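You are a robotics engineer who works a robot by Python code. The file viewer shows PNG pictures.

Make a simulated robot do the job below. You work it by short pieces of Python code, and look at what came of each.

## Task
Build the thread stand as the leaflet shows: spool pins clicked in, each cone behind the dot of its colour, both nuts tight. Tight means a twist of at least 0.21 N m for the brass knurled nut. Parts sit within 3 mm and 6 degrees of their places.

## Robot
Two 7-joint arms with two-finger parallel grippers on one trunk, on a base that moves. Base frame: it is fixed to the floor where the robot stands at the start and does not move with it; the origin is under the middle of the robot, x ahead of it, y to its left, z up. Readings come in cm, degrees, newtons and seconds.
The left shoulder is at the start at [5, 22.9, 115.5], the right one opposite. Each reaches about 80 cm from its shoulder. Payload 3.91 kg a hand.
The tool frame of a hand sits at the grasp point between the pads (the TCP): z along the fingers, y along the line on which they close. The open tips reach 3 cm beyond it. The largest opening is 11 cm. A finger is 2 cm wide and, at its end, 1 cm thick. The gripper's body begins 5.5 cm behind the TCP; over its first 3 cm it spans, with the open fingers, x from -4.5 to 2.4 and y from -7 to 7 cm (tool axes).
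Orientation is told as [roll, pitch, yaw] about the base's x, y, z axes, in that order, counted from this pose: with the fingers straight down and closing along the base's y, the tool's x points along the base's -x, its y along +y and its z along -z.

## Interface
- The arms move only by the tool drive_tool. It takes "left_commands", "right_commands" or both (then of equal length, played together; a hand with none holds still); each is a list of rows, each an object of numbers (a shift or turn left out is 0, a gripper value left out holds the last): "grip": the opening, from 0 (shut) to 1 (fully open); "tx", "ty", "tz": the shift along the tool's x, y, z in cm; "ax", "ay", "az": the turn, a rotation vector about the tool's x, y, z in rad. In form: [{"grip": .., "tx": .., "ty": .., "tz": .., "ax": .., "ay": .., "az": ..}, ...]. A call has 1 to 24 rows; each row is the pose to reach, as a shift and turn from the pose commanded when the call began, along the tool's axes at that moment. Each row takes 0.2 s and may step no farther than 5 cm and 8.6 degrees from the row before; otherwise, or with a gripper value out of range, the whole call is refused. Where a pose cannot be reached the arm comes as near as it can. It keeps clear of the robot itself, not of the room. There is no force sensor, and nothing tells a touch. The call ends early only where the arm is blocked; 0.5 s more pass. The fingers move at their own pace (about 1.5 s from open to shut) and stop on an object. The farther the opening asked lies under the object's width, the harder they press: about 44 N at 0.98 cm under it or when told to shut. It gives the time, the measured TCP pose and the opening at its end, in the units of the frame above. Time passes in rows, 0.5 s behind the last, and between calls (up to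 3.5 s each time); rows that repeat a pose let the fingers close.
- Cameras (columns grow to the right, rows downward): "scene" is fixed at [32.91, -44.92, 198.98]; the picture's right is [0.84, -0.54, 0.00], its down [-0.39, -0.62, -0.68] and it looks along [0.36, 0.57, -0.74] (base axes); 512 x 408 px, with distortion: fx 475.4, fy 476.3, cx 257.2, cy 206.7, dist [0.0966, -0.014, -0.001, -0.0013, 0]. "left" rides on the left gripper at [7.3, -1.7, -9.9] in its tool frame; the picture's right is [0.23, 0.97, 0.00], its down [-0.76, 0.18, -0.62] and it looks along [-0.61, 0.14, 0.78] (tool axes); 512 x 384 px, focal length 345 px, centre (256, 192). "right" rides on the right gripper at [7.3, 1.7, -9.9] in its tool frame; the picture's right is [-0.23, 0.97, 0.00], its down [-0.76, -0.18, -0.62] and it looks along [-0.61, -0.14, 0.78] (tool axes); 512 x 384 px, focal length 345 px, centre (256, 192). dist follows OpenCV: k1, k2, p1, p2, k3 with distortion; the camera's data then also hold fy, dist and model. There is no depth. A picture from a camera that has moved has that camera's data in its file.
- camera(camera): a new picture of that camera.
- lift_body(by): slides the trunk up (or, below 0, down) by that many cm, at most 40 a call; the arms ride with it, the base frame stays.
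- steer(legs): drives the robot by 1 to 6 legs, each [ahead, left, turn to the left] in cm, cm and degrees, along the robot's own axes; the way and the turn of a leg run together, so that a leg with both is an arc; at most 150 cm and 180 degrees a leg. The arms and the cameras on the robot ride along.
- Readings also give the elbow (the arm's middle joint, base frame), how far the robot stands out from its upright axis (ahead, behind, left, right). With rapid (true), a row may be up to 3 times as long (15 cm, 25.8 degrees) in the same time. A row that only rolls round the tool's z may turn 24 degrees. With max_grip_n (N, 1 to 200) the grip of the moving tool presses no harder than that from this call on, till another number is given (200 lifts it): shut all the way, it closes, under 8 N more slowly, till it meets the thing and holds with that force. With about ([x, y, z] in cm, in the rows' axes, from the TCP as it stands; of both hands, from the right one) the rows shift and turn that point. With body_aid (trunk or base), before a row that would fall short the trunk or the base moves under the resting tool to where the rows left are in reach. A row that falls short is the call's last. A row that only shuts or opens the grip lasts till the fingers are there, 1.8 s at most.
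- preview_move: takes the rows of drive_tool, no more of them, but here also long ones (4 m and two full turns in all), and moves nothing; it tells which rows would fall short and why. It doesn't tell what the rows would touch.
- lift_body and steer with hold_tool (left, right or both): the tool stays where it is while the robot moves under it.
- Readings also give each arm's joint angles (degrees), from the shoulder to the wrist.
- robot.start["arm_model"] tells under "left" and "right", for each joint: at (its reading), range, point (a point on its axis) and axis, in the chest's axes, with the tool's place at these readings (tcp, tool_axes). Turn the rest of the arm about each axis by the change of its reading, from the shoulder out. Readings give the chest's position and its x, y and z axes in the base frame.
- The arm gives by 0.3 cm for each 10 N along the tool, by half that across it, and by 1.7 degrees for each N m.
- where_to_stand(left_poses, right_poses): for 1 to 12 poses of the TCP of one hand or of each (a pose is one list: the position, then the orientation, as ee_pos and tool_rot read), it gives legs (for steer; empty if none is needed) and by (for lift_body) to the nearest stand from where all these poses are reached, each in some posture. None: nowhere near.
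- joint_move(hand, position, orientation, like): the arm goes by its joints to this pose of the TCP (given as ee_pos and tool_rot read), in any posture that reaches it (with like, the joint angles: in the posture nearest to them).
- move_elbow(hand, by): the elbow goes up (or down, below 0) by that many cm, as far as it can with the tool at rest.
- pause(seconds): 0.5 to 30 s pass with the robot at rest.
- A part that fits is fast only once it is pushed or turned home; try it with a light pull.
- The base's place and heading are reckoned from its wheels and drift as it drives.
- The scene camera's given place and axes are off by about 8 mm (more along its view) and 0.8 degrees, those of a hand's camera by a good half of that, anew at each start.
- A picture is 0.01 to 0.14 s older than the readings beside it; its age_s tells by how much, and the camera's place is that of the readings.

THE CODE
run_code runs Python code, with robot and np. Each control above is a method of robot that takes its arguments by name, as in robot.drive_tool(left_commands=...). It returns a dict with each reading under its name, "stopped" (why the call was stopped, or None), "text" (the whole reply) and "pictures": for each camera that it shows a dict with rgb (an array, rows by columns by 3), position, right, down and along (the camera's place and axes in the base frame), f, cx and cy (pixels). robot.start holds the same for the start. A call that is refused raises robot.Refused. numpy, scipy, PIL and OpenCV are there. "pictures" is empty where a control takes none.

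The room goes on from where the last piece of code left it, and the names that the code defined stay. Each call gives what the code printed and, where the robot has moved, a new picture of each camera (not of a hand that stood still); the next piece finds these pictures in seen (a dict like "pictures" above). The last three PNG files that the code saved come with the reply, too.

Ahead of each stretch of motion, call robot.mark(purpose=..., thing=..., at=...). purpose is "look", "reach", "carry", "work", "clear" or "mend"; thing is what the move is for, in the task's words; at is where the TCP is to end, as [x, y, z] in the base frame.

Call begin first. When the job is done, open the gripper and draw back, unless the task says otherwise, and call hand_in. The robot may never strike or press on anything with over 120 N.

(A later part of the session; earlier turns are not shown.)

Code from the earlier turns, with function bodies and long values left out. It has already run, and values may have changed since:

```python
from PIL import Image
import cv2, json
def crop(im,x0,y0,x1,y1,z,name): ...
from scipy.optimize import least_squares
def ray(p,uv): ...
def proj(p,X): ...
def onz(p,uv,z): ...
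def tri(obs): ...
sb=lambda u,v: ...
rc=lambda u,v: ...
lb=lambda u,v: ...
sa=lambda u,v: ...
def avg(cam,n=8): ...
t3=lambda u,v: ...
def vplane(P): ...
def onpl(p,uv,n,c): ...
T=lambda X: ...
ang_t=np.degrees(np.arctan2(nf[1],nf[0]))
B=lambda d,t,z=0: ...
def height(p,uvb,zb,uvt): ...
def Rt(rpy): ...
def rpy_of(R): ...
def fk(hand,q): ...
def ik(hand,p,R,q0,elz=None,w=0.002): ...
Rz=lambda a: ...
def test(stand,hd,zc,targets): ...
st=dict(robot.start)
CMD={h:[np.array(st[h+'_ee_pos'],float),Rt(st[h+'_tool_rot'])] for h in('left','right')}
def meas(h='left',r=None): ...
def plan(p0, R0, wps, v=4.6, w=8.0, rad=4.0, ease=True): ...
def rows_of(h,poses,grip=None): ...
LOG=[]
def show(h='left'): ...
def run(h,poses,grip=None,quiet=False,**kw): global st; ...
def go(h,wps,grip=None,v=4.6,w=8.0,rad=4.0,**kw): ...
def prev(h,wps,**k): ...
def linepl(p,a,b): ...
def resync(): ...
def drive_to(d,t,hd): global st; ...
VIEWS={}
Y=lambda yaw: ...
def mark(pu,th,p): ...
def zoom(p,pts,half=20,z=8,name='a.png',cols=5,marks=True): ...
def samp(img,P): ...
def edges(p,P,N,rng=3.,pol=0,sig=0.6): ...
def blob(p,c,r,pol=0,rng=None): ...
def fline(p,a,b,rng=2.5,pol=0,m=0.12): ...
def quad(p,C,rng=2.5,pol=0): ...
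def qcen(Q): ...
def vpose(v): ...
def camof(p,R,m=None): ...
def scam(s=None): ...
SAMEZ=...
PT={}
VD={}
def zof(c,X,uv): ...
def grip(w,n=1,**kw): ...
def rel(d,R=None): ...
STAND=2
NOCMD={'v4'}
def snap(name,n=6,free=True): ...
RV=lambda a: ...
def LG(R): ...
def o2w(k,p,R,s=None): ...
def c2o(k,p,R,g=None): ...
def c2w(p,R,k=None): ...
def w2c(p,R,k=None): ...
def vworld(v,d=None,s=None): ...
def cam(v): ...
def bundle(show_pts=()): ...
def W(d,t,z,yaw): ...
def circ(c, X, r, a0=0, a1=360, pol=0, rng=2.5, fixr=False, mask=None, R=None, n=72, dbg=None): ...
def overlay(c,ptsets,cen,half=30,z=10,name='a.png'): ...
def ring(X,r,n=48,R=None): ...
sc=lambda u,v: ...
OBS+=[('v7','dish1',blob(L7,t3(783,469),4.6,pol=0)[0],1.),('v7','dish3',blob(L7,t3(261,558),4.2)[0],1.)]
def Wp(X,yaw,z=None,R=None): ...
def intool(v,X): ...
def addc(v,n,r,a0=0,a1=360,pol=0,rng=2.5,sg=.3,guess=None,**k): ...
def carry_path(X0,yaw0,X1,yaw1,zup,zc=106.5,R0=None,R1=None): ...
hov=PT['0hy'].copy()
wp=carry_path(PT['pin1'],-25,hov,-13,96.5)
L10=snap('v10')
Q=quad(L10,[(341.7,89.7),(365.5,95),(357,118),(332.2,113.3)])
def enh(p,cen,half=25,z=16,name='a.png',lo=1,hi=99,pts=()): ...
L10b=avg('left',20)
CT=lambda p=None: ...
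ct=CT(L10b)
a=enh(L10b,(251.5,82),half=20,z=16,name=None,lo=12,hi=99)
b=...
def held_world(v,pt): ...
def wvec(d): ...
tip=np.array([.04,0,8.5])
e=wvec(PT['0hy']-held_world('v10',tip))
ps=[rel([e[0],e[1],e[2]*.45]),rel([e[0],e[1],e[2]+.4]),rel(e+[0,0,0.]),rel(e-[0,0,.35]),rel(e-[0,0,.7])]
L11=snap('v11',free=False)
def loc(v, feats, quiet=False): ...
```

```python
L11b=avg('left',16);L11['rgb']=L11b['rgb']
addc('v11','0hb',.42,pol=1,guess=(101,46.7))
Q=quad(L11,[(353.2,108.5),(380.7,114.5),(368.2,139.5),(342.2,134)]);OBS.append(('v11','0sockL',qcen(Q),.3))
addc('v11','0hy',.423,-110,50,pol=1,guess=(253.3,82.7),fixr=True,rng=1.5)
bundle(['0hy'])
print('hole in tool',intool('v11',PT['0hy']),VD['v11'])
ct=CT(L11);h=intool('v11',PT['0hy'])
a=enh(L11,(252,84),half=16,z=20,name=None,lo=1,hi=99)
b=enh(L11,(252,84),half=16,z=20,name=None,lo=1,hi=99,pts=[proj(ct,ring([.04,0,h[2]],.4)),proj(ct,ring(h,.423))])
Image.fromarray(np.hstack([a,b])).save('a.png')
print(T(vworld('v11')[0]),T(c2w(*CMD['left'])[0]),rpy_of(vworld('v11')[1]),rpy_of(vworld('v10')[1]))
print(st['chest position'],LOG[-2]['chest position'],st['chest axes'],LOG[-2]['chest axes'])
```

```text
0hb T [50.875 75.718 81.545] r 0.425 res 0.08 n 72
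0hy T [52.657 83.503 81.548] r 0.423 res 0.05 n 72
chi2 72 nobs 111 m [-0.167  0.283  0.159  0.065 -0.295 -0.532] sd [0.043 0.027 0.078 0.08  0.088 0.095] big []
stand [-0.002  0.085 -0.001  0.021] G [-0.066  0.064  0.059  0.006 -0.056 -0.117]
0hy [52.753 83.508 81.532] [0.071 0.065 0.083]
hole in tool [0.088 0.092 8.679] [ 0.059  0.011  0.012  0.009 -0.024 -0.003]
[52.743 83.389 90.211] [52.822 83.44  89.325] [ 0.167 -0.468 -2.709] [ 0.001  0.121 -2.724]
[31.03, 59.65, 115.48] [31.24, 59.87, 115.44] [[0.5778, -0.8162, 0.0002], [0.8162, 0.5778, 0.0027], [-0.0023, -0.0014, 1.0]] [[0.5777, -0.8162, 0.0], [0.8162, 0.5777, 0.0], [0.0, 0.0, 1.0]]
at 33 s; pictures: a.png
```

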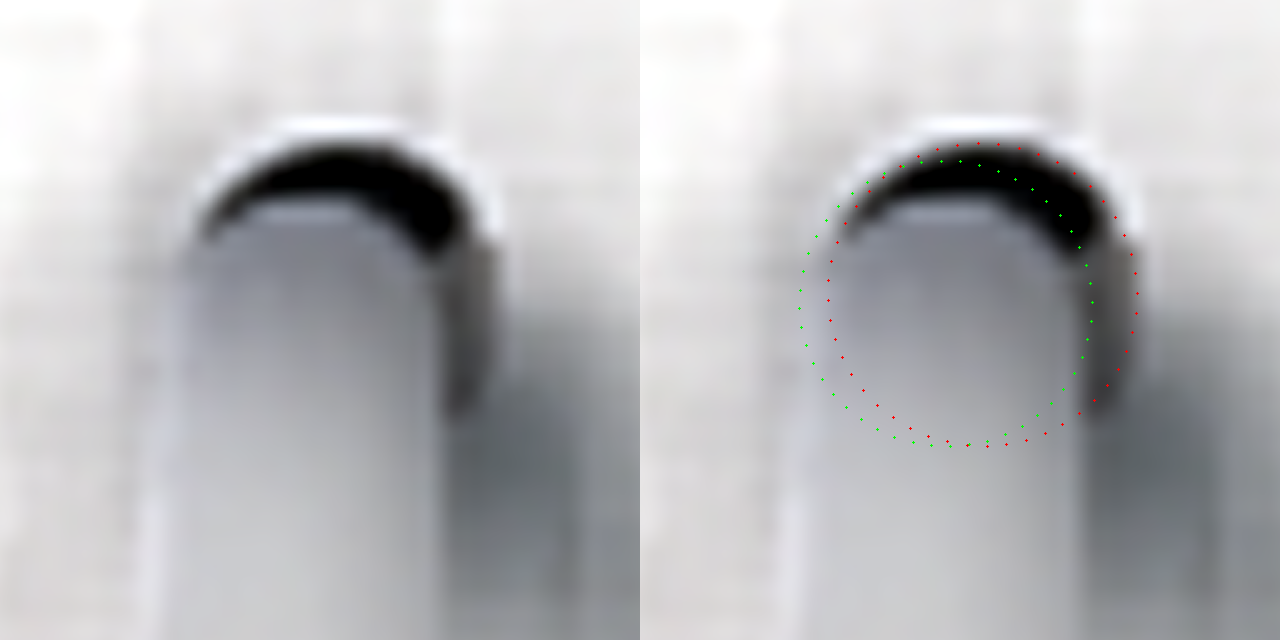

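```python
def tvec(d): return CMD['left'][1]@np.asarray(d,float)
mark('mend','spool pin',CMD['left'][0]+[0,0,1.])
d=tvec([.05,.08,0])
run('left',[rel([0,0,.9]),rel(d+[0,0,1.0])],0)
def look_hole(name,hole,others=(),sock=None,arc=(-75,75)):
    V=snap(name,12);bundle_needed=True
    for n in others:addc(name,n,.423,pol=1,rng=4)
    addc(name,hole,.423,*arc,pol=1,fixr=True,rng=2)
    bundle()
    h=intool(name,PT[hole]);print('hole in tool',h,'VD',VD[name])
    ct=CT(V);u=proj(ct,h)
    a=enh(V,u,half=16,z=20,name=None);b=enh(V,u,half=16,z=20,name=None,pts=[proj(ct,ring([.04,0,8.25],.4)),proj(ct,ring(h,.423))])
    Image.fromarray(np.hstack([a,b])).save('a.png');return h
h=look_hole('v12','0hy',['0hb'])
```

```text
left t 33.6 pos [ 98.93 102.69  90.26] rpy [0.0, 0.1, -2.8] w 0.64 dev [-0.08   0.014 -0.006] q [  92.  113. -106.   47.   99.  -80.  -15.] elbT [ 23.  80. 114.] stop None
0hb T [51.049 75.784 81.529] r 0.422 res 0.07 n 72
0hy T [52.819 83.593 81.532] r 0.423 res 0.13 n 71
chi2 79 nobs 113 m [-0.158  0.289  0.159  0.075 -0.322 -0.495] sd [0.042 0.027 0.078 0.079 0.086 0.093] big []
stand [-0.007  0.087 -0.001  0.022] G [-0.068  0.062  0.062  0.01  -0.038 -0.117]
hole in tool [-0.048  0.048  8.82 ] VD [-0.033 -0.056 -0.016  0.006 -0.029 -0.005]
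at 34 s; pictures: scene, a.png
```

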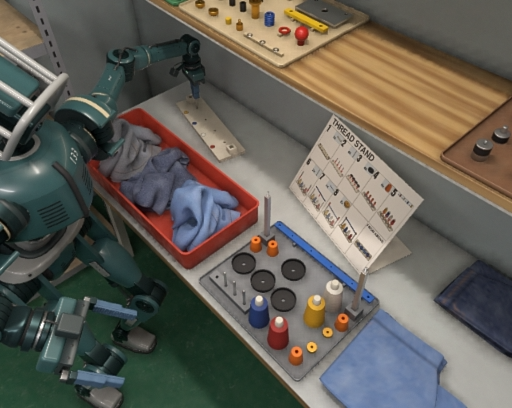

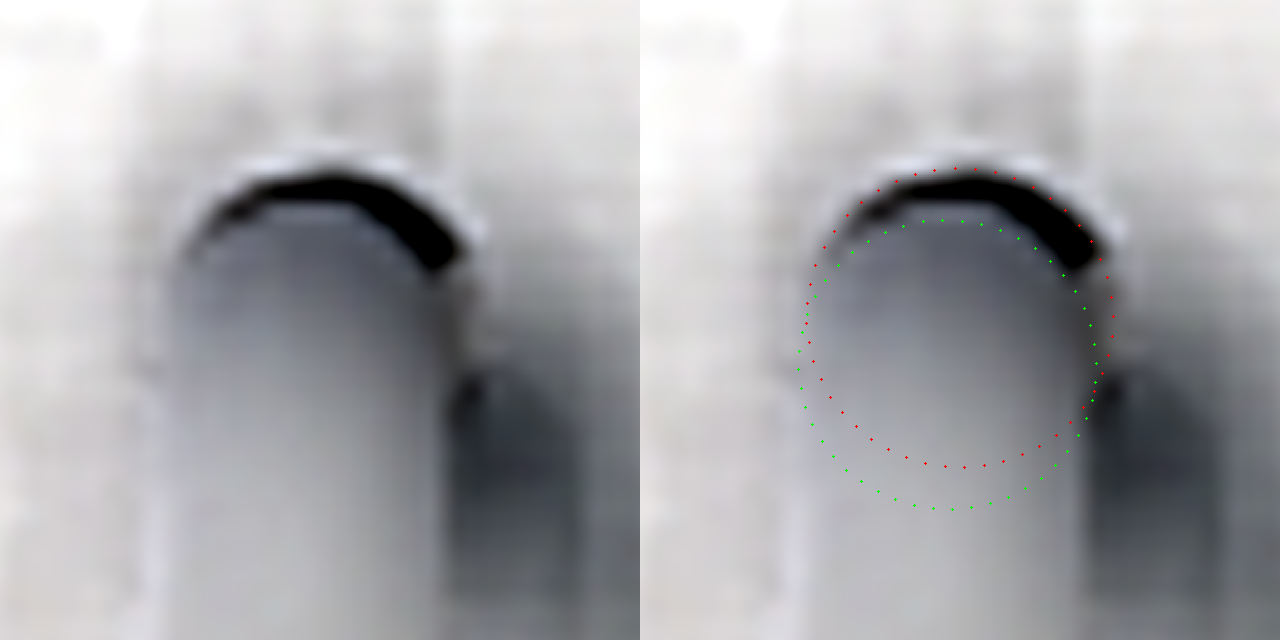

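```python
mark('work','spool pin',CMD['left'][0]-[0,0,.4])
d=tvec([-.04,.05,0])
run('left',[rel(d),rel(d-[0,0,.15]),rel(d-[0,0,.4])],0)
NOCMD.add('v13')
h=look_hole('v13','0hy',['0hb'])
```

```text
left t 34.5 pos [ 99.14 102.65  90.06] rpy [0.0, 0.2, -2.8] w 0.64 dev [ 0.088 -0.075  0.194] q [  93.  113. -107.   46.   99.  -79.  -16.] elbT [ 24.  80. 114.] stop None
0hb T [51.041 75.635 81.519] r 0.425 res 0.06 n 72
0hy T [52.815 83.448 81.522] r 0.423 res 0.13 n 72
chi2 82 nobs 115 m [-0.156  0.292  0.156  0.081 -0.323 -0.485] sd [0.042 0.027 0.078 0.078 0.085 0.092] big []
stand [-0.011  0.09  -0.001  0.021] G [-0.063  0.054  0.064  0.008 -0.042 -0.122]
hole in tool [-0.008 -0.016  8.473] VD [-0.033  0.055 -0.017  0.036  0.015 -0.02 ]
at 35 s; pictures: scene, left, a.png
```

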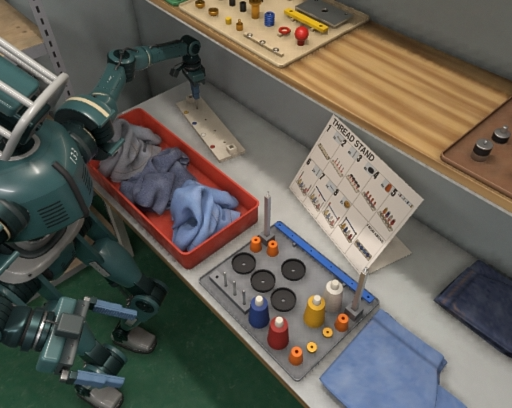

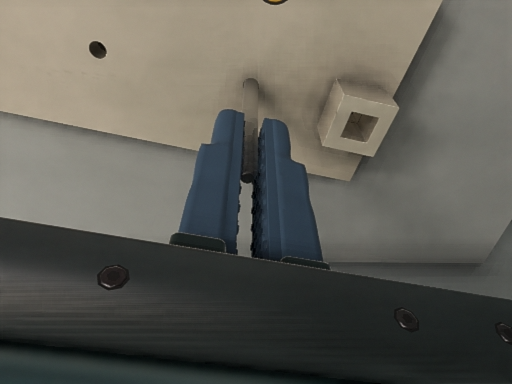

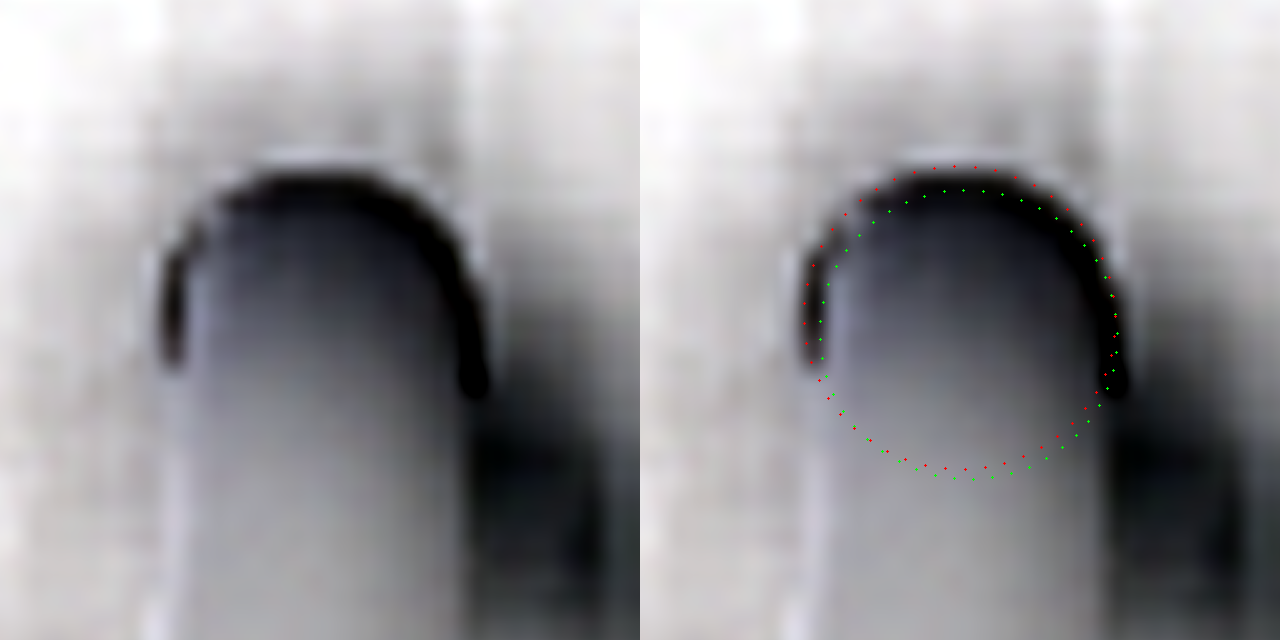

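```python
def depth(name,feats,top=(247.3,177.3)):
    V=snap(name,8,free=False);c=cam(name);fs=[]
    for n in feats:
        if 'sock' in n:
            u=np.array([np.cos(np.radians(77.1+ang_t)),np.sin(np.radians(77.1+ang_t)),0]);w=np.array([-u[1],u[0],0])
            C=[proj(c,PT[n]+.745*(a*u+b*w)) for a,b in((1,1),(1,-1),(-1,-1),(-1,1))];fs.append((n,qcen(quad(V,quad(V,C,rng=5),rng=2))))
        else:
            X,r,e,m=circ(c,PT[n],.423,pol=1,rng=5);fs.append((n,proj(c,X)))
    p,R=loc(name,fs);V['loc']=(p,R);return p,R
mark('work','spool pin',CMD['left'][0]-[0,0,1.3])
run('left',[rel([0,0,-.4]),rel([0,0,-.85]),rel([0,0,-1.3])],0)
p,R=depth('v14',['0hb','0sockL']);print('hole in tool',R.T@(PT['0hy']-p))
def pintop(V):
    X,r,e,n=circ(CT(V),[.04,0,.03],.235,pol=0,rng=2.5,R=np.eye(3));return X,r
print([pintop(VIEWS[v]) for v in('v10','v13','v14')])
zoom(VIEWS['v14'],[(251,90),(247,177)],half=20,z=14)
```

```text
left t 35.5 pos [ 98.96 102.77  88.96] rpy [0.1, 0.0, -2.7] w 0.64 dev [-0.092  0.045  0.394] q [  95.  113. -110.   46.  100.  -78.  -16.] elbT [ 24.  80. 114.] stop None
loc [52.764 83.52  89.053] vs reading [ 0.062 -0.034  0.056] vs cmd [-0.062 -0.056  0.423] res [ 0.01 -0.03 -0.01  0.03]
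hole in tool [-0.018 -0.007  7.519]
[(array([ 0.004, -0.02 ,  0.03 ]), np.float64(0.2336321779482925)), (array([-0.008, -0.012,  0.03 ]), np.float64(0.22838593514313485)), (array([-0.011, -0.007,  0.03 ]), np.float64(0.22840020844148187))]
at 36 s; pictures: scene, left, a.png
```

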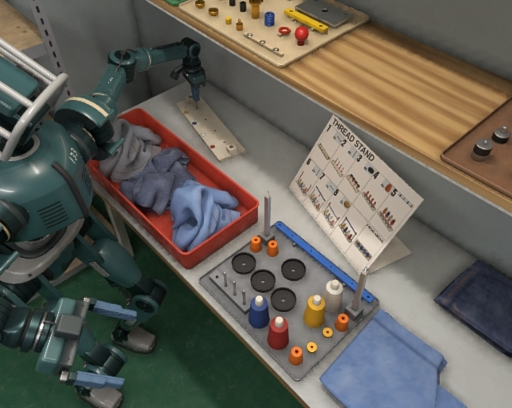

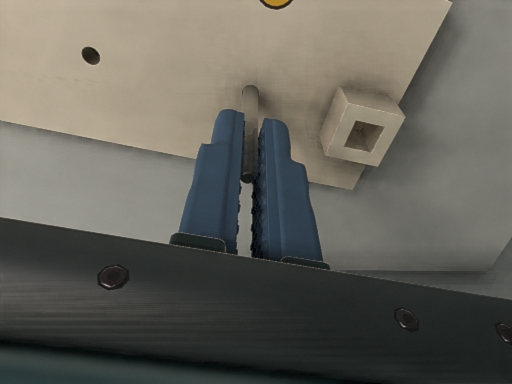

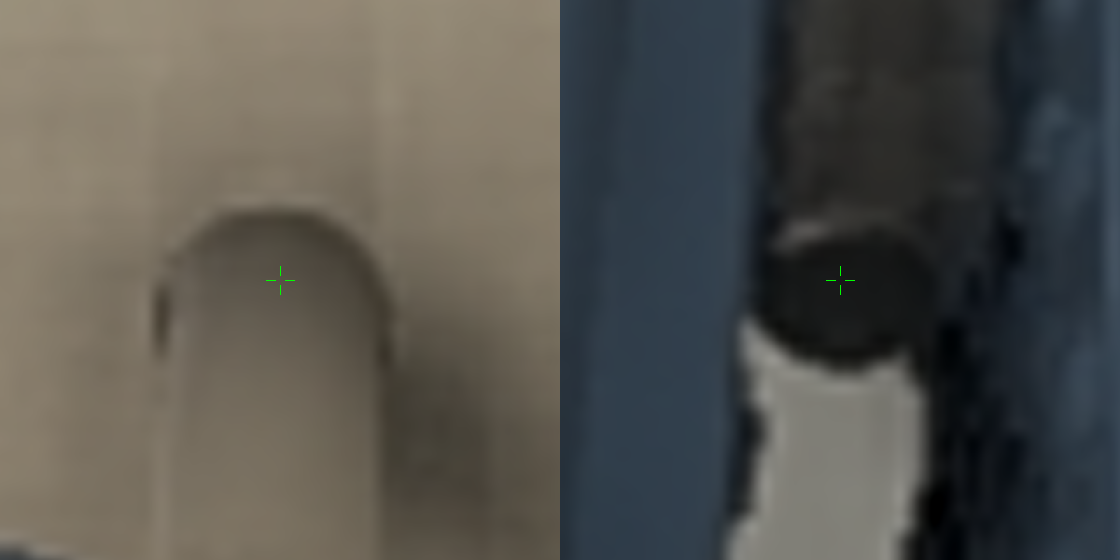

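```python
mark('work','spool pin',CMD['left'][0]-[0,0,.7])
run('left',[rel([0,0,-.35]),rel([0,0,-.7])],0)
p,R=depth('v15',['0hb','0sockL']);print('hole in tool',R.T@(PT['0hy']-p),pintop(VIEWS['v15']))
```

```text
left t 36.1 pos [ 98.94 102.77  88.93] rpy [0.1, -0.2, -2.7] w 0.64 dev [-0.112  0.045  1.064] q [  95.  112. -111.   45.  100.  -78.  -16.] elbT [ 24.  80. 114.] stop None
loc [52.749 83.525 89.013] vs reading [ 0.029 -0.097  0.041] vs cmd [-0.078 -0.054  1.082] res [ 0.   -0.01 -0.    0.02]
hole in tool [-0.015 -0.009  7.479] (array([-0.012, -0.007,  0.03 ]), np.float64(0.23066290707570644))
at 36 s; pictures: scene
```

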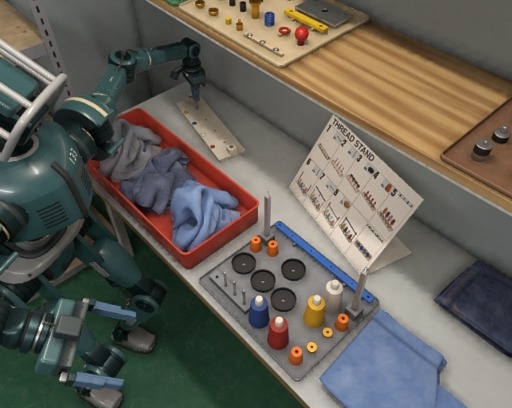

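```python
mark('work','spool pin',CMD['left'][0]+[0,0,1.3])
run('left',[rel([0,0,.8]),rel([0,0,1.3])],0)
p,R=depth('v16',['0hb','0sockL']);print('hole in tool',R.T@(PT['0hy']-p),pintop(VIEWS['v16']))
```

```text
left t 36.8 pos [ 99.   102.79  88.94] rpy [0.1, 0.1, -2.7] w 0.64 dev [-0.052  0.065 -0.226] q [  94.  113. -109.   46.  100.  -78.  -16.] elbT [ 24.  80. 114.] stop None
loc [52.793 83.521 89.03 ] vs reading [-0.038 -0.081 -0.008] vs cmd [-0.033 -0.05  -0.2  ] res [ 0.03 -0.1  -0.03  0.1 ]
hole in tool [-0.008 -0.007  7.496] (array([-0.014, -0.005,  0.03 ]), np.float64(0.23000410699166565))
at 37 s; pictures: scene, right
```

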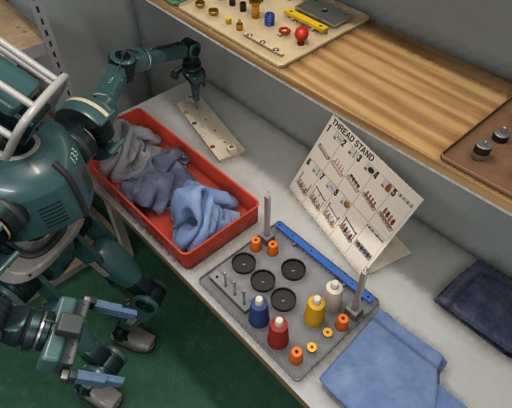

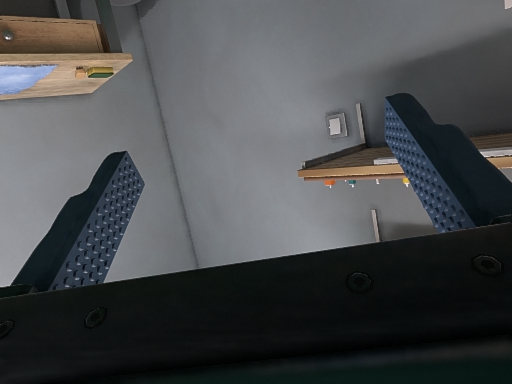

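```python
def back_path(X1,yaw1,zup=5,zc=102,zapp=6,R1=None):
    p,R=c2w(*CMD['left']);a=T(p);b=T(X1);yaw0=rpy_of(R)[2]-ang_t
    return [w2c(p+[0,0,zup],R),W(a[0]-14,a[1]-16,max(zc,p[2]+zup),yaw0*.8+.2*yaw1),W(min(b[0]+8,17),30,zc,yaw1),Wp(X1+[0,0,zapp],yaw1),Wp(X1,yaw1)]
def release(w,**k):
    mark('clear','spool pin' if 'thing' not in k else k['thing'],CMD['left'][0]);return grip(w,quiet=True)
def fetch_pin(n,name):
    release(2.6)
    X=PT[n].copy();X[2]=89.0;wp=back_path(X,-25,zup=6,zapp=6.5)
    ps=plan(*CMD['left'],wp,v=4.85,rad=6);print(len(ps),[(p-ps[-1][0]).round(2) for p,R in ps[-5:]],[(p-CMD['left'][0]).round(2) for p,R in ps[:3]])
    mark('reach','spool pin',wp[-1][0]);run('left',ps,2.6)
    V=snap(name);i=int(n[-1])
    for j in range(max(1,i-1),5):
        c=cam(name)
        if j>=i and proj(c,PT[f'pin{j}'])[0]>15:addc(name,f'pin{j}',.235,pol=-1,rng=4)
        if j>=i:addc(name,f'rk{j}',.477,-100,100,pol=1,rng=3)
        elif j<i:addc(name,f'rk{j}',.477,pol=1,rng=3)
    bundle();print('pin in tool',intool(name,PT[n]),intool(name,PT[f'rk{i}']))
fetch_pin('pin2','v17')
```

```text
23 [array([1.57, 7.15, 8.79]), array([0.61, 2.76, 7.38]), array([0.04, 0.16, 4.61]), array([0.  , 0.  , 1.42]), array([0., 0., 0.])] [array([0.  , 0.  , 2.13]), array([-0.6 , -1.01,  5.99]), array([-2.72, -4.56,  7.69])]
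left t 42.6 pos [66.34 22.99 88.92] rpy [-0.1, 0.1, -14.6] w 2.57 dev [-0.15   0.122 -0.05 ] q [ 75.  21. -82.  82.  76. -91. 100.] elbT [ 22.  36. 108.] stop None
rk1 T [ 6.475 14.915 82.436] r 0.462 res 0.06 n 72
pin2 T [ 6.457 10.921 88.971] r 0.216 res 0.14 n 72
rk2 T [ 6.472 10.922 82.436] r 0.477 res 0.06 n 72
pin3 T [ 6.432  6.922 88.97 ] r 0.216 res 0.33 n 72
rk3 T [ 6.47   6.929 82.435] r 0.483 res 0.07 n 65
pin4 T [ 6.458  2.946 88.97 ] r 0.245 res 0.24 n 72
rk4 T [ 6.458  2.938 82.436] r 0.476 res 0.06 n 72
chi2 96 nobs 122 m [-0.148  0.29   0.155  0.082 -0.348 -0.502] sd [0.042 0.026 0.078 0.074 0.082 0.09 ] big []
stand [-0.009  0.075  0.     0.043] G [-0.071  0.048  0.051  0.028 -0.025 -0.122]
pin in tool [-0.047  0.074 -0.112] [-0.08   0.089  6.39 ]
at 43 s; pictures: scene, left
```

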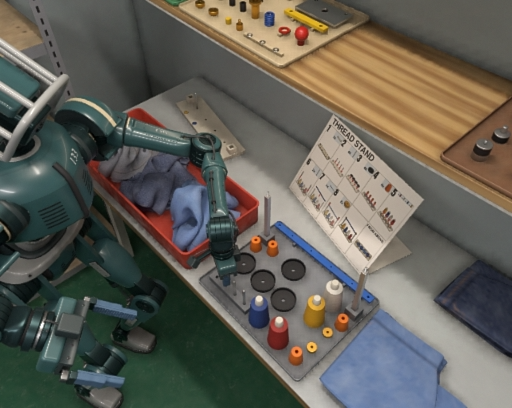

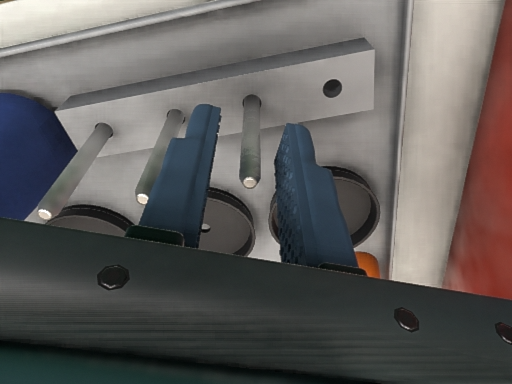

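```python
print('v8 now',intool('v8',PT['pin1']),intool('v8',PT['rk1']))
def carry_pin(n,hole,vg,name,others):
    top=intool(vg,PT[n]);rk=intool(vg,PT['rk'+n[-1]])
    tip=np.array([rk[0]+.3*(rk[0]-top[0]),-.008,top[2]+8.68])
    grip(0,quiet=True,max_grip_n=44)
    hov=PT[hole]+[0,0,.55]-Y(-13)@tip
    wp=carry_path(PT[n],-25,hov,-13,96.5);wp[0]=rel([0,0,7.5]);wp[-2]=Wp(hov+[0,0,5],-13)
    ps=plan(*CMD['left'],wp,v=4.85,rad=6)
    ps=ps[:-1]+[(ps[-1][0]+[0,0,.35],ps[-1][1]),ps[-1]] if len(ps)<24 else ps
    print(len(ps));mark('carry','spool pin',wp[-1][0]);run('left',ps,0)
    V=snap(name,12)
    for o in others:
        if 'sock' in o:
            c=cam(name);u=np.array([np.cos(np.radians(77.1+ang_t)),np.sin(np.radians(77.1+ang_t)),0]);w=np.array([-u[1],u[0],0])
            C=[proj(c,PT[o]+.745*(a*u+b*w)) for a,b in((1,1),(1,-1),(-1,-1),(-1,1))];OBS.append((name,o,qcen(quad(V,quad(V,C,rng=4),rng=2)),.3))
        else:addc(name,o,.423,pol=1,rng=4)
    addc(name,hole,.423,-80,80,pol=1,fixr=True,rng=3)
    bundle();h=intool(name,PT[hole]);print('hole in tool',h,'tip',tip,'top',pintop(V))
    ct=CT(V);u=proj(ct,h)
    a=enh(V,u,half=16,z=20,name=None);b=enh(V,u,half=16,z=20,name=None,pts=[proj(ct,ring(tip-[0,0,.43],.4)),proj(ct,ring(h,.423))])
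    Image.fromarray(np.hstack([a,b])).save('a.png');return tip,h
tip,h=carry_pin('pin2','0hb','v17','v18',['0hw'])
```

```text
v8 now [ 0.038 -0.058  0.042] [ 0.04  -0.022  6.542]
23
left t 48.5 pos [98.58 94.67 90.71] rpy [-0.2, -0.2, -2.9] w 0.65 dev [ 0.009 -0.028  0.101] q [  87.  117. -100.   68.   97.  -78.    2.] elbT [ 22.  81. 116.] stop None
0hw T [49.268 67.892 81.551] r 0.422 res 0.07 n 72
0hb T [51.056 75.683 81.549] r 0.423 res 0.06 n 72
chi2 103 nobs 124 m [-0.147  0.292  0.152  0.102 -0.349 -0.513] sd [0.041 0.026 0.077 0.073 0.081 0.089] big []
stand [-0.026  0.072 -0.     0.049] G [-0.073  0.039  0.066  0.025 -0.043 -0.13 ]
hole in tool [-0.115  0.047  9.168] tip [-0.089 -0.008  8.568] top (array([0.059, 0.027, 0.03 ]), np.float64(0.21042594034073756))
at 48 s; pictures: scene, left, a.png
```

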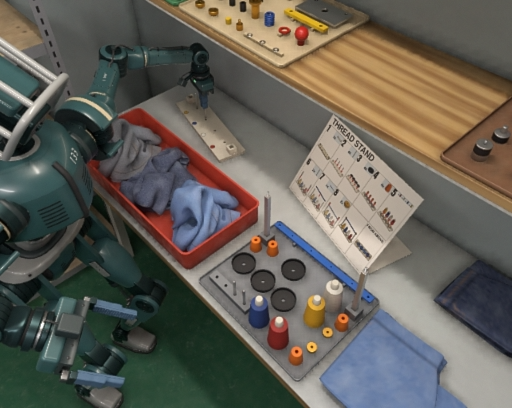

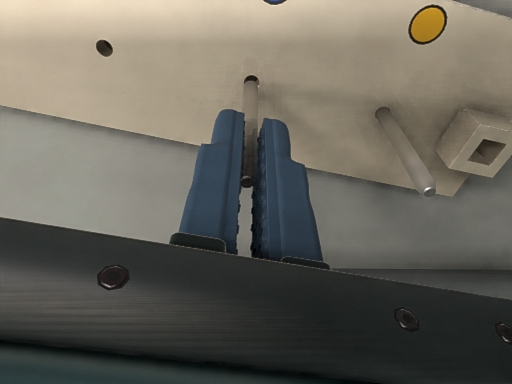

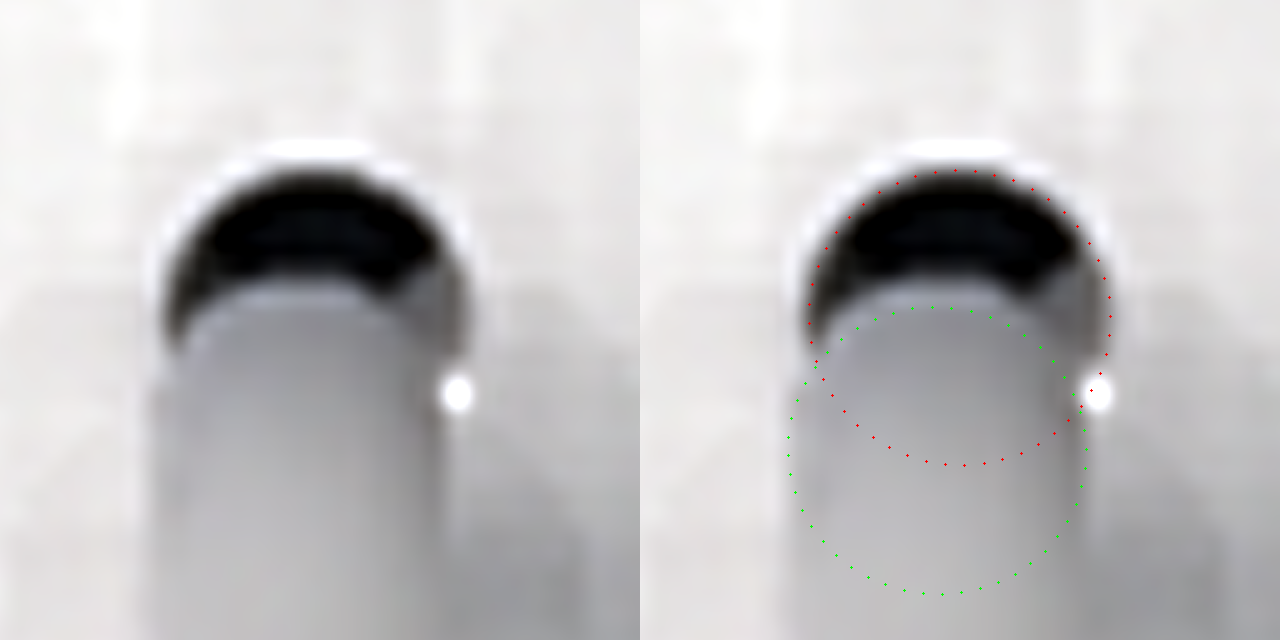

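```python
def zdev(): return meas()[0][2]-c2o(STAND,*CMD['left'])[0][2]
def insert_pin(tip,h,hole,others,name):
    d=tvec([h[0]-tip[0],h[1]-tip[1],0]);gap=h[2]-tip[2]
    mark('work','spool pin',CMD['left'][0]+d-[0,0,gap+1.2])
    run('left',[rel(d-[0,0,gap*.4]),rel(d-[0,0,gap-.08]),rel(d-[0,0,gap+.15]),rel(d-[0,0,gap+.55])],0,quiet=True)
    print('entry dev',zdev())
    if zdev()>.33:print('not in');return False
    run('left',[rel([0,0,-.6]),rel([0,0,-1.15]),rel([0,0,-1.6])],0,quiet=True);print('press dev',zdev())
    p,R=depth(name+'a',others);d1=tip[2]-(R.T@(PT[hole]-p))[2];zd=p[2]-c2w(*CMD['left'])[0][2];print('depth',d1,zd)
    run('left',[rel([0,0,zd*.6]),rel([0,0,zd+.2])],0,quiet=True)
    p,R=depth(name+'b',others);d2=tip[2]-(R.T@(PT[hole]-p))[2];print('depth after pull',d2,'dev',zdev())
    return d1>1.08 and d2>d1-.07
def depth(name,feats):
    V=snap(name,8,free=False);c=cam(name);fs=[]
    for n in feats:
        if 'sock' in n:
            u=np.array([np.cos(np.radians(77.1+ang_t)),np.sin(np.radians(77.1+ang_t)),0]);w=np.array([-u[1],u[0],0])
            C=[proj(c,PT[n]+.745*(a*u+b*w)) for a,b in((1,1),(1,-1),(-1,-1),(-1,1))];fs.append((n,qcen(quad(V,quad(V,C,rng=5),rng=2))))
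        else:
            if n.startswith('top'):X,r,e,m=circ(c,PT[n],.23,pol=0,rng=4)
            elif n.startswith('0d'):X,r,e,m=circ(c,PT[n],.93,pol=1,rng=4)
            else:X,r,e,m=circ(c,PT[n],.423,pol=1,rng=5)
            fs.append((n,proj(c,X)))
    p,R=loc(name,fs);V['loc']=(p,R);return p,R
c=cam('v18');PT['0dy']=onz(c,(427.5,24),PT['0hy'][2]);X,r=addc('v18','0dy',.93,pol=1,rng=2);PT['0dy']=X;SAMEZ[3].append('0dy')
print(insert_pin(tip-[.006,0,0],h,'0hb',['0hw','0dy'],'v19'))
```

```text
0dy T [47.897 84.602 81.554] r 0.929 res 0.06 n 72
entry dev 0.08015886723177346
press dev 0.9001582667124524
loc [50.864 75.747 88.784] vs reading [-0.038 -0.003 -0.086] vs cmd [-0.043 -0.044  0.855] res [-0.02 -0.25  0.02  0.24]
depth 1.3366611362211689 0.8547810995841445
loc [50.927 75.749 88.789] vs reading [ 0.066  0.034 -0.111] vs cmd [ 0.02  -0.03  -0.196] res [ 0.    0.05 -0.   -0.05]
depth after pull 1.3330476871163386 dev -0.06462243698642567
True
at 51 s; pictures: scene, left
```

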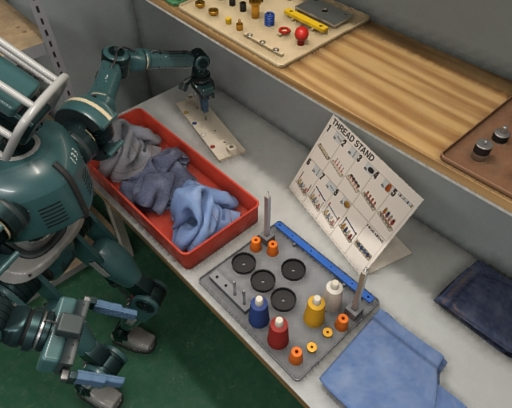

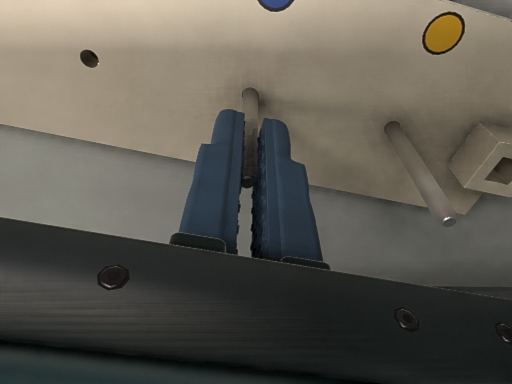

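```python
for v in('v18','v19a','v19b'):
    c=cam(v) if v=='v18' else dict(camof(*VIEWS[v]['loc']),rgb=VIEWS[v]['rgb'])
    X,r,e,n=circ(c,[*PT['0hy'][:2],89.0],.23,rng=4);uv=proj(c,X);print(v,uv,zof(c,[*PT['0hy'][:2],89],uv)-PT['0hy'][2],r)
a=enh(VIEWS['v19b'],(247,182),half=14,z=16,name=None,hi=85);b=enh(VIEWS['v16'],(247,182),half=14,z=16,name=None,hi=85);c_=enh(VIEWS['v18'],(247,182),half=14,z=16,name=None,hi=85)
Image.fromarray(np.hstack([c_,a,b])).save('a.png')
fetch_pin('pin3','v20')
```

```text
v18 [430.199 192.881] 7.424096123036506 0.23499117206217995
v19a [448.653 224.195] 7.407322537358709 0.23126870590678608
v19b [449.601 222.828] 7.4114791515155645 0.23417914990185162
22 [array([1.15, 7.46, 8.5 ]), array([0.45, 2.91, 7.28]), array([0.03, 0.17, 4.64]), array([0.  , 0.  , 1.43]), array([0., 0., 0.])] [array([0.  , 0.  , 2.15]), array([-0.62, -1.04,  6.04]), array([-2.76, -4.63,  7.78])]
left t 56.9 pos [67.05 19.09 88.8 ] rpy [0.0, -0.1, -14.6] w 2.56 dev [-0.16   0.107 -0.185] q [ 77.  15. -83.  70.  77. -89.  95.] elbT [ 19.  34. 109.] stop None
rk2 T [ 6.436 10.72  82.525] r 0.453 res 0.04 n 72
pin3 T [ 6.405  6.772 89.019] r 0.228 res 0.25 n 72
rk3 T [ 6.437  6.771 82.523] r 0.475 res 0.06 n 72
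pin4 T [ 6.393  2.839 89.023] r 0.240 res 0.12 n 72
rk4 T [ 6.436  2.831 82.524] r 0.481 res 0.09 n 68
chi2 117 nobs 130 m [-0.145  0.292  0.152  0.113 -0.359 -0.533] sd [0.041 0.025 0.077 0.07  0.079 0.086] big []
stand [-0.038  0.075  0.     0.007] G [-0.075  0.035  0.056  0.034 -0.052 -0.114]
pin in tool [-0.068 -0.04  -0.016] [-0.077 -0.016  6.522]
at 57 s; pictures: scene, left, a.png
```

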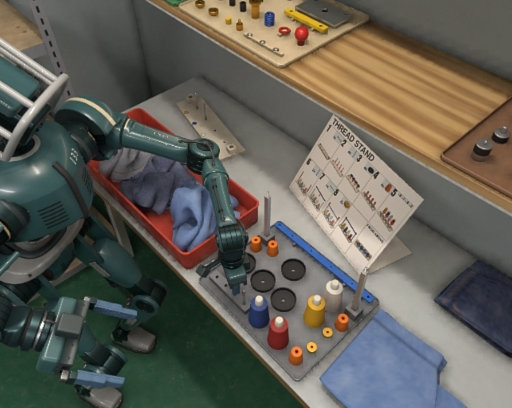

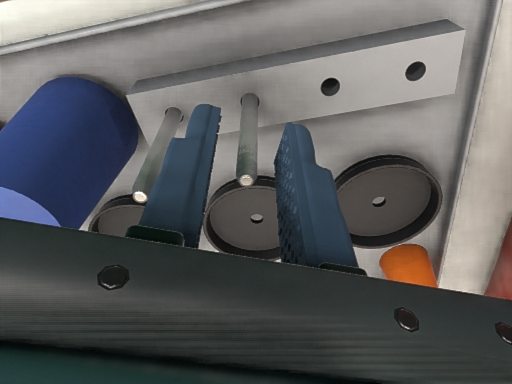

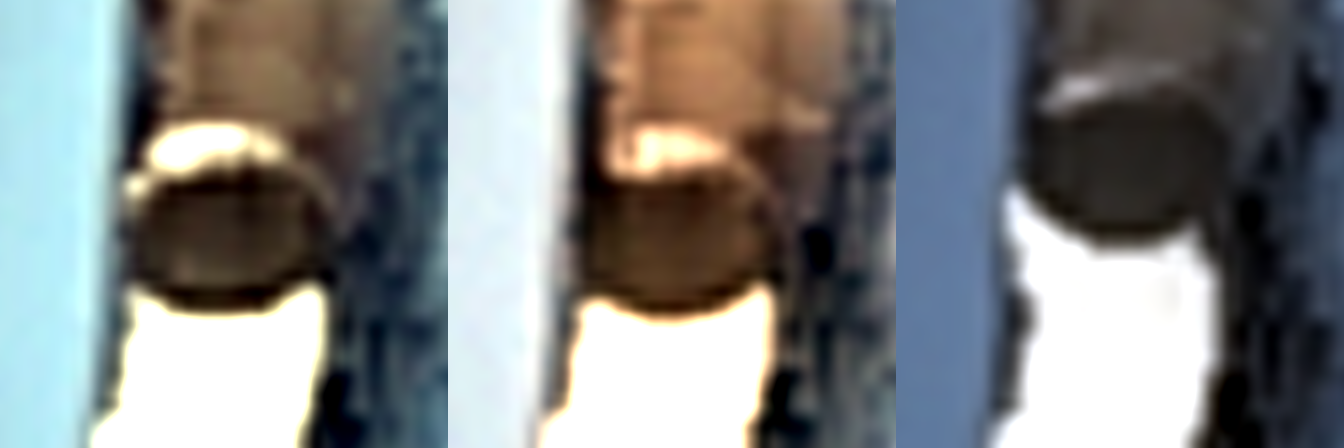

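```python
tip,h=carry_pin('pin3','0hw','v20','v21',['0hr'])
c=cam('v21')
X,r,e,n=circ(c,[*PT['0hb'][:2],89.0],.23,rng=4);uv=proj(c,X);print(uv,zof(c,[*PT['0hb'][:2],89],uv)-PT['0hb'][2],r)
print(proj(c,PT['0db']))
```

```text
22
left t 62.5 pos [98.3  86.67 90.67] rpy [0.1, -0.1, -2.8] w 0.66 dev [ 0.048 -0.052 -0.04 ] q [  86.  115. -100.   80.   94.  -78.   17.] elbT [ 23.  81. 116.] stop None
0hr T [47.383 60.093 81.551] r 0.421 res 0.07 n 72
0hw T [49.166 67.879 81.555] r 0.423 res 0.07 n 72
chi2 121 nobs 132 m [-0.14   0.29   0.144  0.096 -0.356 -0.517] sd [0.04  0.024 0.075 0.068 0.078 0.083] big []
stand [-0.028  0.093  0.001  0.008] G [-0.069  0.028  0.051  0.033 -0.054 -0.122]
hole in tool [-0.026 -0.022  9.189] tip [-0.08  -0.008  8.664] top (array([-0.082,  0.003,  0.03 ]), np.float64(0.26798507081965833))
[431.607 190.21 ] 7.4626320867224365 0.23099205458083408
[427.276  23.368]
at 62 s; pictures: scene, left, a.png
```

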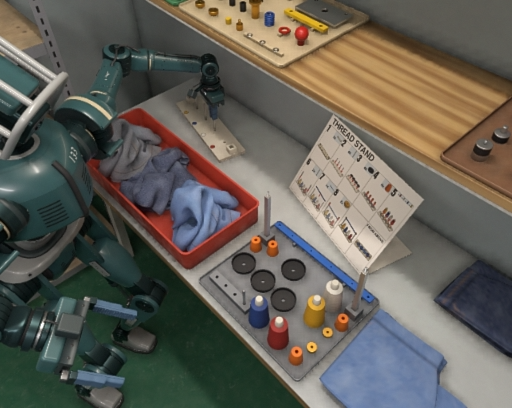

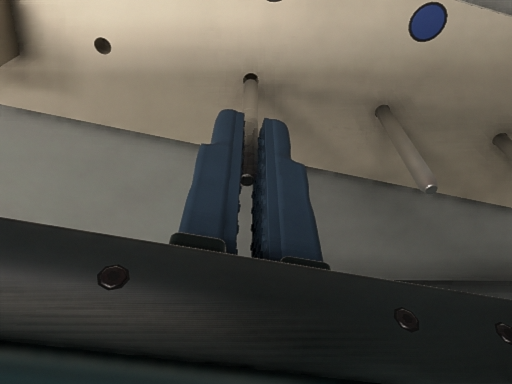

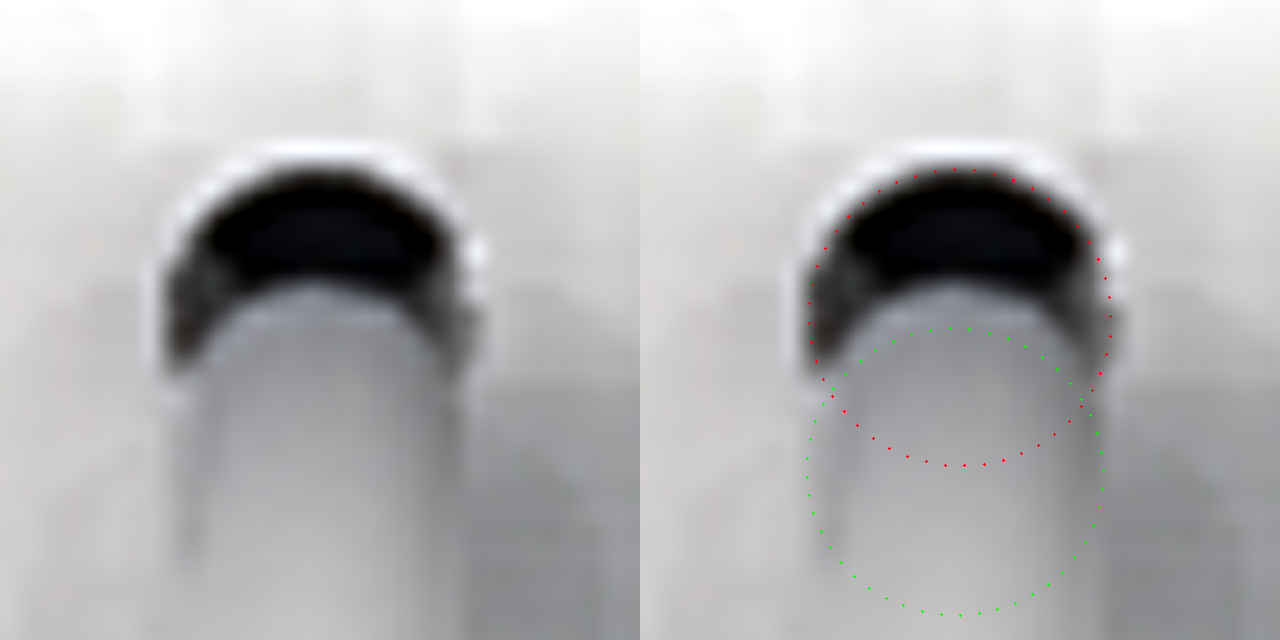

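```python
tip[0]=-.05
ok=insert_pin(tip,h,'0hw',['0hr','0db'],'v22');print(ok)
if ok:fetch_pin('pin4','v23')
```

```text
entry dev 0.08229989283393024
press dev 0.7222989137848543
loc [49.143 67.929 88.88 ] vs reading [ 0.064 -0.037  0.033] vs cmd [ 0.028 -0.014  0.791] res [-0.02 -0.37  0.02  0.35]
depth 1.3325028938626193 0.7908362349284204
loc [49.202 67.936 88.888] vs reading [ 0.029  0.002 -0.081] vs cmd [ 0.085  0.005 -0.191] res [-0.01 -0.11  0.01  0.1 ]
depth after pull 1.324172311655139 dev -0.1685367148452599
True
21 [array([0.83, 7.76, 8.29]), array([0.33, 3.08, 7.21]), array([0.02, 0.19, 4.68]), array([0.  , 0.  , 1.45]), array([0., 0., 0.])] [array([0.  , 0.  , 2.18]), array([-0.65, -1.09,  6.09]), array([-2.84, -4.77,  7.81])]
left t 70.4 pos [67.85 14.99 88.86] rpy [0.0, 0.1, -14.5] w 2.55 dev [-0.123 -0.016 -0.156] q [ 79.   6. -84.  53.  79. -87.  86.] elbT [ 16.  32. 110.] stop None
rk3 T [ 6.336  6.83  82.407] r 0.461 res 0.06 n 72
pin4 T [ 6.307  2.836 88.947] r 0.216 res 0.26 n 72
rk4 T [ 6.337  2.838 82.411] r 0.481 res 0.07 n 72
chi2 130 nobs 135 m [-0.145  0.296  0.149  0.093 -0.343 -0.469] sd [0.04  0.024 0.074 0.067 0.076 0.079] big []
stand [-0.013  0.095  0.001 -0.012] G [-0.07   0.025  0.047  0.04  -0.042 -0.114]
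pin in tool [ 0.052 -0.031  0.099] [ 0.035 -0.018  6.644]
at 70 s; pictures: scene, left
```

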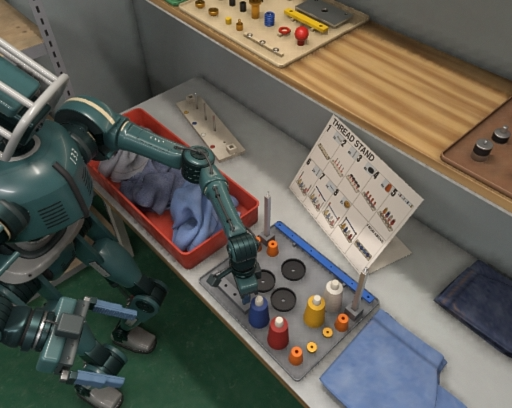

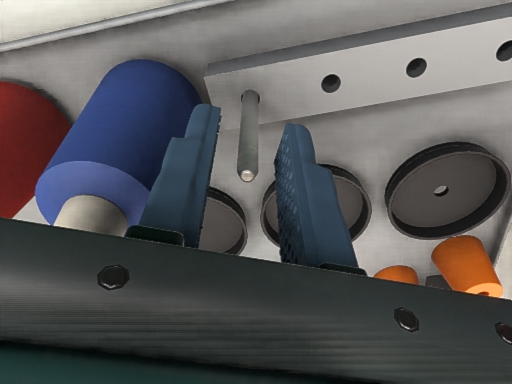

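```python
tip,h=carry_pin('pin4','0hr','v23','v24',['0sock'])
c=cam('v24')
X,r,e,n=circ(c,[*PT['0hw'][:2],89.0],.23,rng=4);uv=proj(c,X);print(uv,zof(c,[*PT['0hw'][:2],89],uv)-PT['0hw'][2],r)
print(proj(c,PT['0dw']),proj(c,PT['0sock']))
```

```text
22
left t 75.9 pos [97.97 78.88 90.84] rpy [0.0, 0.1, -2.9] w 0.67 dev [-0.019  0.158  0.019] q [ 82. 110. -96.  88.  93. -77.  30.] elbT [ 25.  79. 116.] stop None
0hr T [47.428 60.18  81.538] r 0.423 res 0.06 n 70
chi2 140 nobs 137 m [-0.138  0.295  0.14   0.09  -0.347 -0.471] sd [0.038 0.024 0.072 0.066 0.076 0.074] big []
stand [-0.011  0.102  0.001 -0.007] G [-0.066  0.039  0.043  0.043 -0.028 -0.114]
hole in tool [ 0.013 -0.129  9.315] tip [ 0.03  -0.008  8.779] top (array([ 0.11, -0.02,  0.03]), np.float64(0.26353427315032735))
[428.769 187.504] 7.486419121307549 0.23188752263910384
[425.185  20.64 ] [132.216  68.121]
at 76 s; pictures: scene, left, a.png
```

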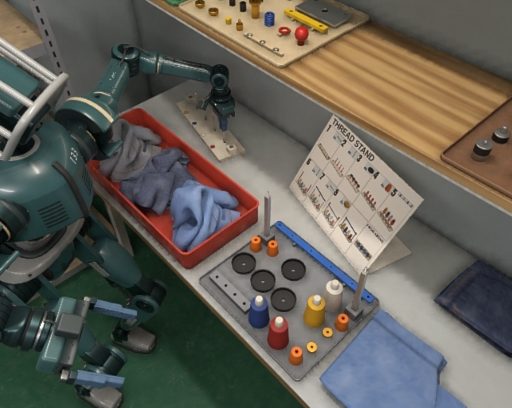

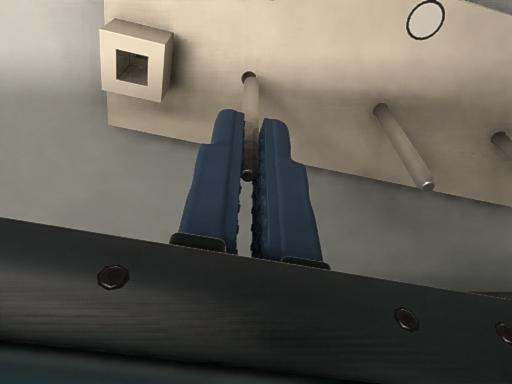

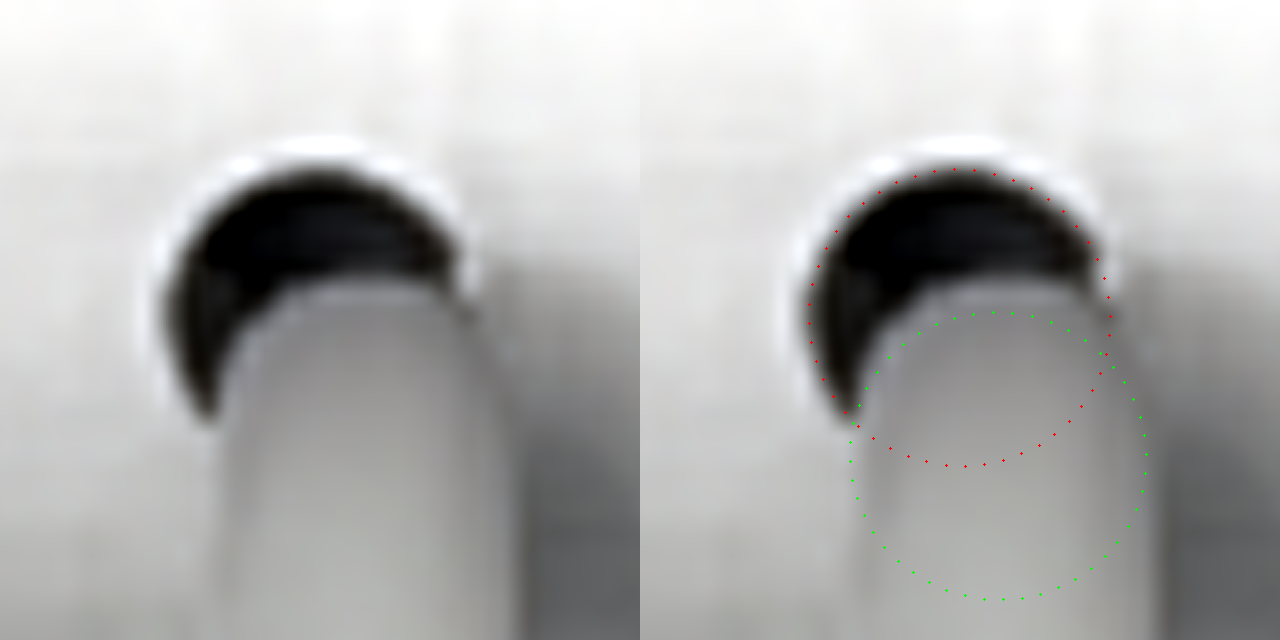

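```python
tip[0]=.045;tip[1]=.02
ok=insert_pin(tip,h,'0hr',['0sock','0dw'],'v25');print(ok)
dbg=[]
for v,n in[('v1','dish2'),('v1','dish4'),('v7','dish3'),('v20','dish1'),('v23','dish1')]:
    c=cam(v)
    out=[]
    for z in(81.2,81.5,81.8):
        X,r,e,m=circ(c,[*PT[n][:2],z],3.55,100,260,pol=1,rng=4);out.append((T(X).round(2),round(r,3),round(e,2)))
    print(v,n,out)
c=cam('v23');zoom(c,[proj(c,PT['dish1'])],half=75,z=7,marks=False)
c=cam('v1');zoom(c,[proj(c,PT['dish2'])],half=45,z=10,marks=False,name='b.png')
```

```text
entry dev 0.044811959585246086
press dev 0.704811315818219
loc [47.464 60.064 88.971] vs reading [ 0.034 -0.116  0.01 ] vs cmd [-0.006  0.061  0.795] res [ 0.02  0.1  -0.02 -0.1 ]
depth 1.3468577936230401 0.7945911230441709
loc [47.533 60.053 88.979] vs reading [ 0.021 -0.056  0.01 ] vs cmd [ 0.064  0.064 -0.192] res [ 0.02  0.15 -0.03 -0.15]
depth after pull 1.3378263634039875 dev -0.15977940704783578
True
v1 dish2 [(array([16.1 ,  5.35, 81.2 ]), np.float64(3.721), np.float64(0.22)), (array([16.06,  5.47, 81.5 ]), np.float64(3.692), np.float64(0.24)), (array([16.02,  5.57, 81.8 ]), np.float64(3.663), np.float64(0.22))]
v1 dish4 [(array([25.53,  1.85, 81.2 ]), np.float64(3.738), np.float64(0.11)), (array([25.42,  1.98, 81.5 ]), np.float64(3.709), np.float64(0.11)), (array([25.3 ,  2.12, 81.8 ]), np.float64(3.68), np.float64(0.11))]
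v7 dish3 [(array([16.18, -3.45, 81.2 ]), np.float64(3.813), np.float64(0.05)), (array([15.98, -3.22, 81.5 ]), np.float64(3.768), np.float64(0.05)), (array([15.78, -2.98, 81.8 ]), np.float64(3.723), np.float64(0.05))]
v20 dish1 [(array([16.41, 14.  , 81.2 ]), np.float64(3.828), np.float64(0.08)), (array([16.11, 13.91, 81.5 ]), np.float64(3.762), np.float64(0.08)), (array([15.82, 13.82, 81.8 ]), np.float64(3.696), np.float64(0.08))]
v23 dish1 [(array([16.63, 14.11, 81.2 ]), np.float64(3.669), np.float64(0.3)), (array([16.34, 13.95, 81.5 ]), np.float64(3.606), np.float64(0.3)), (array([16.05, 13.79, 81.8 ]), np.float64(3.543), np.float64(0.28))]
at 79 s; pictures: scene, left, a.png, b.png
```

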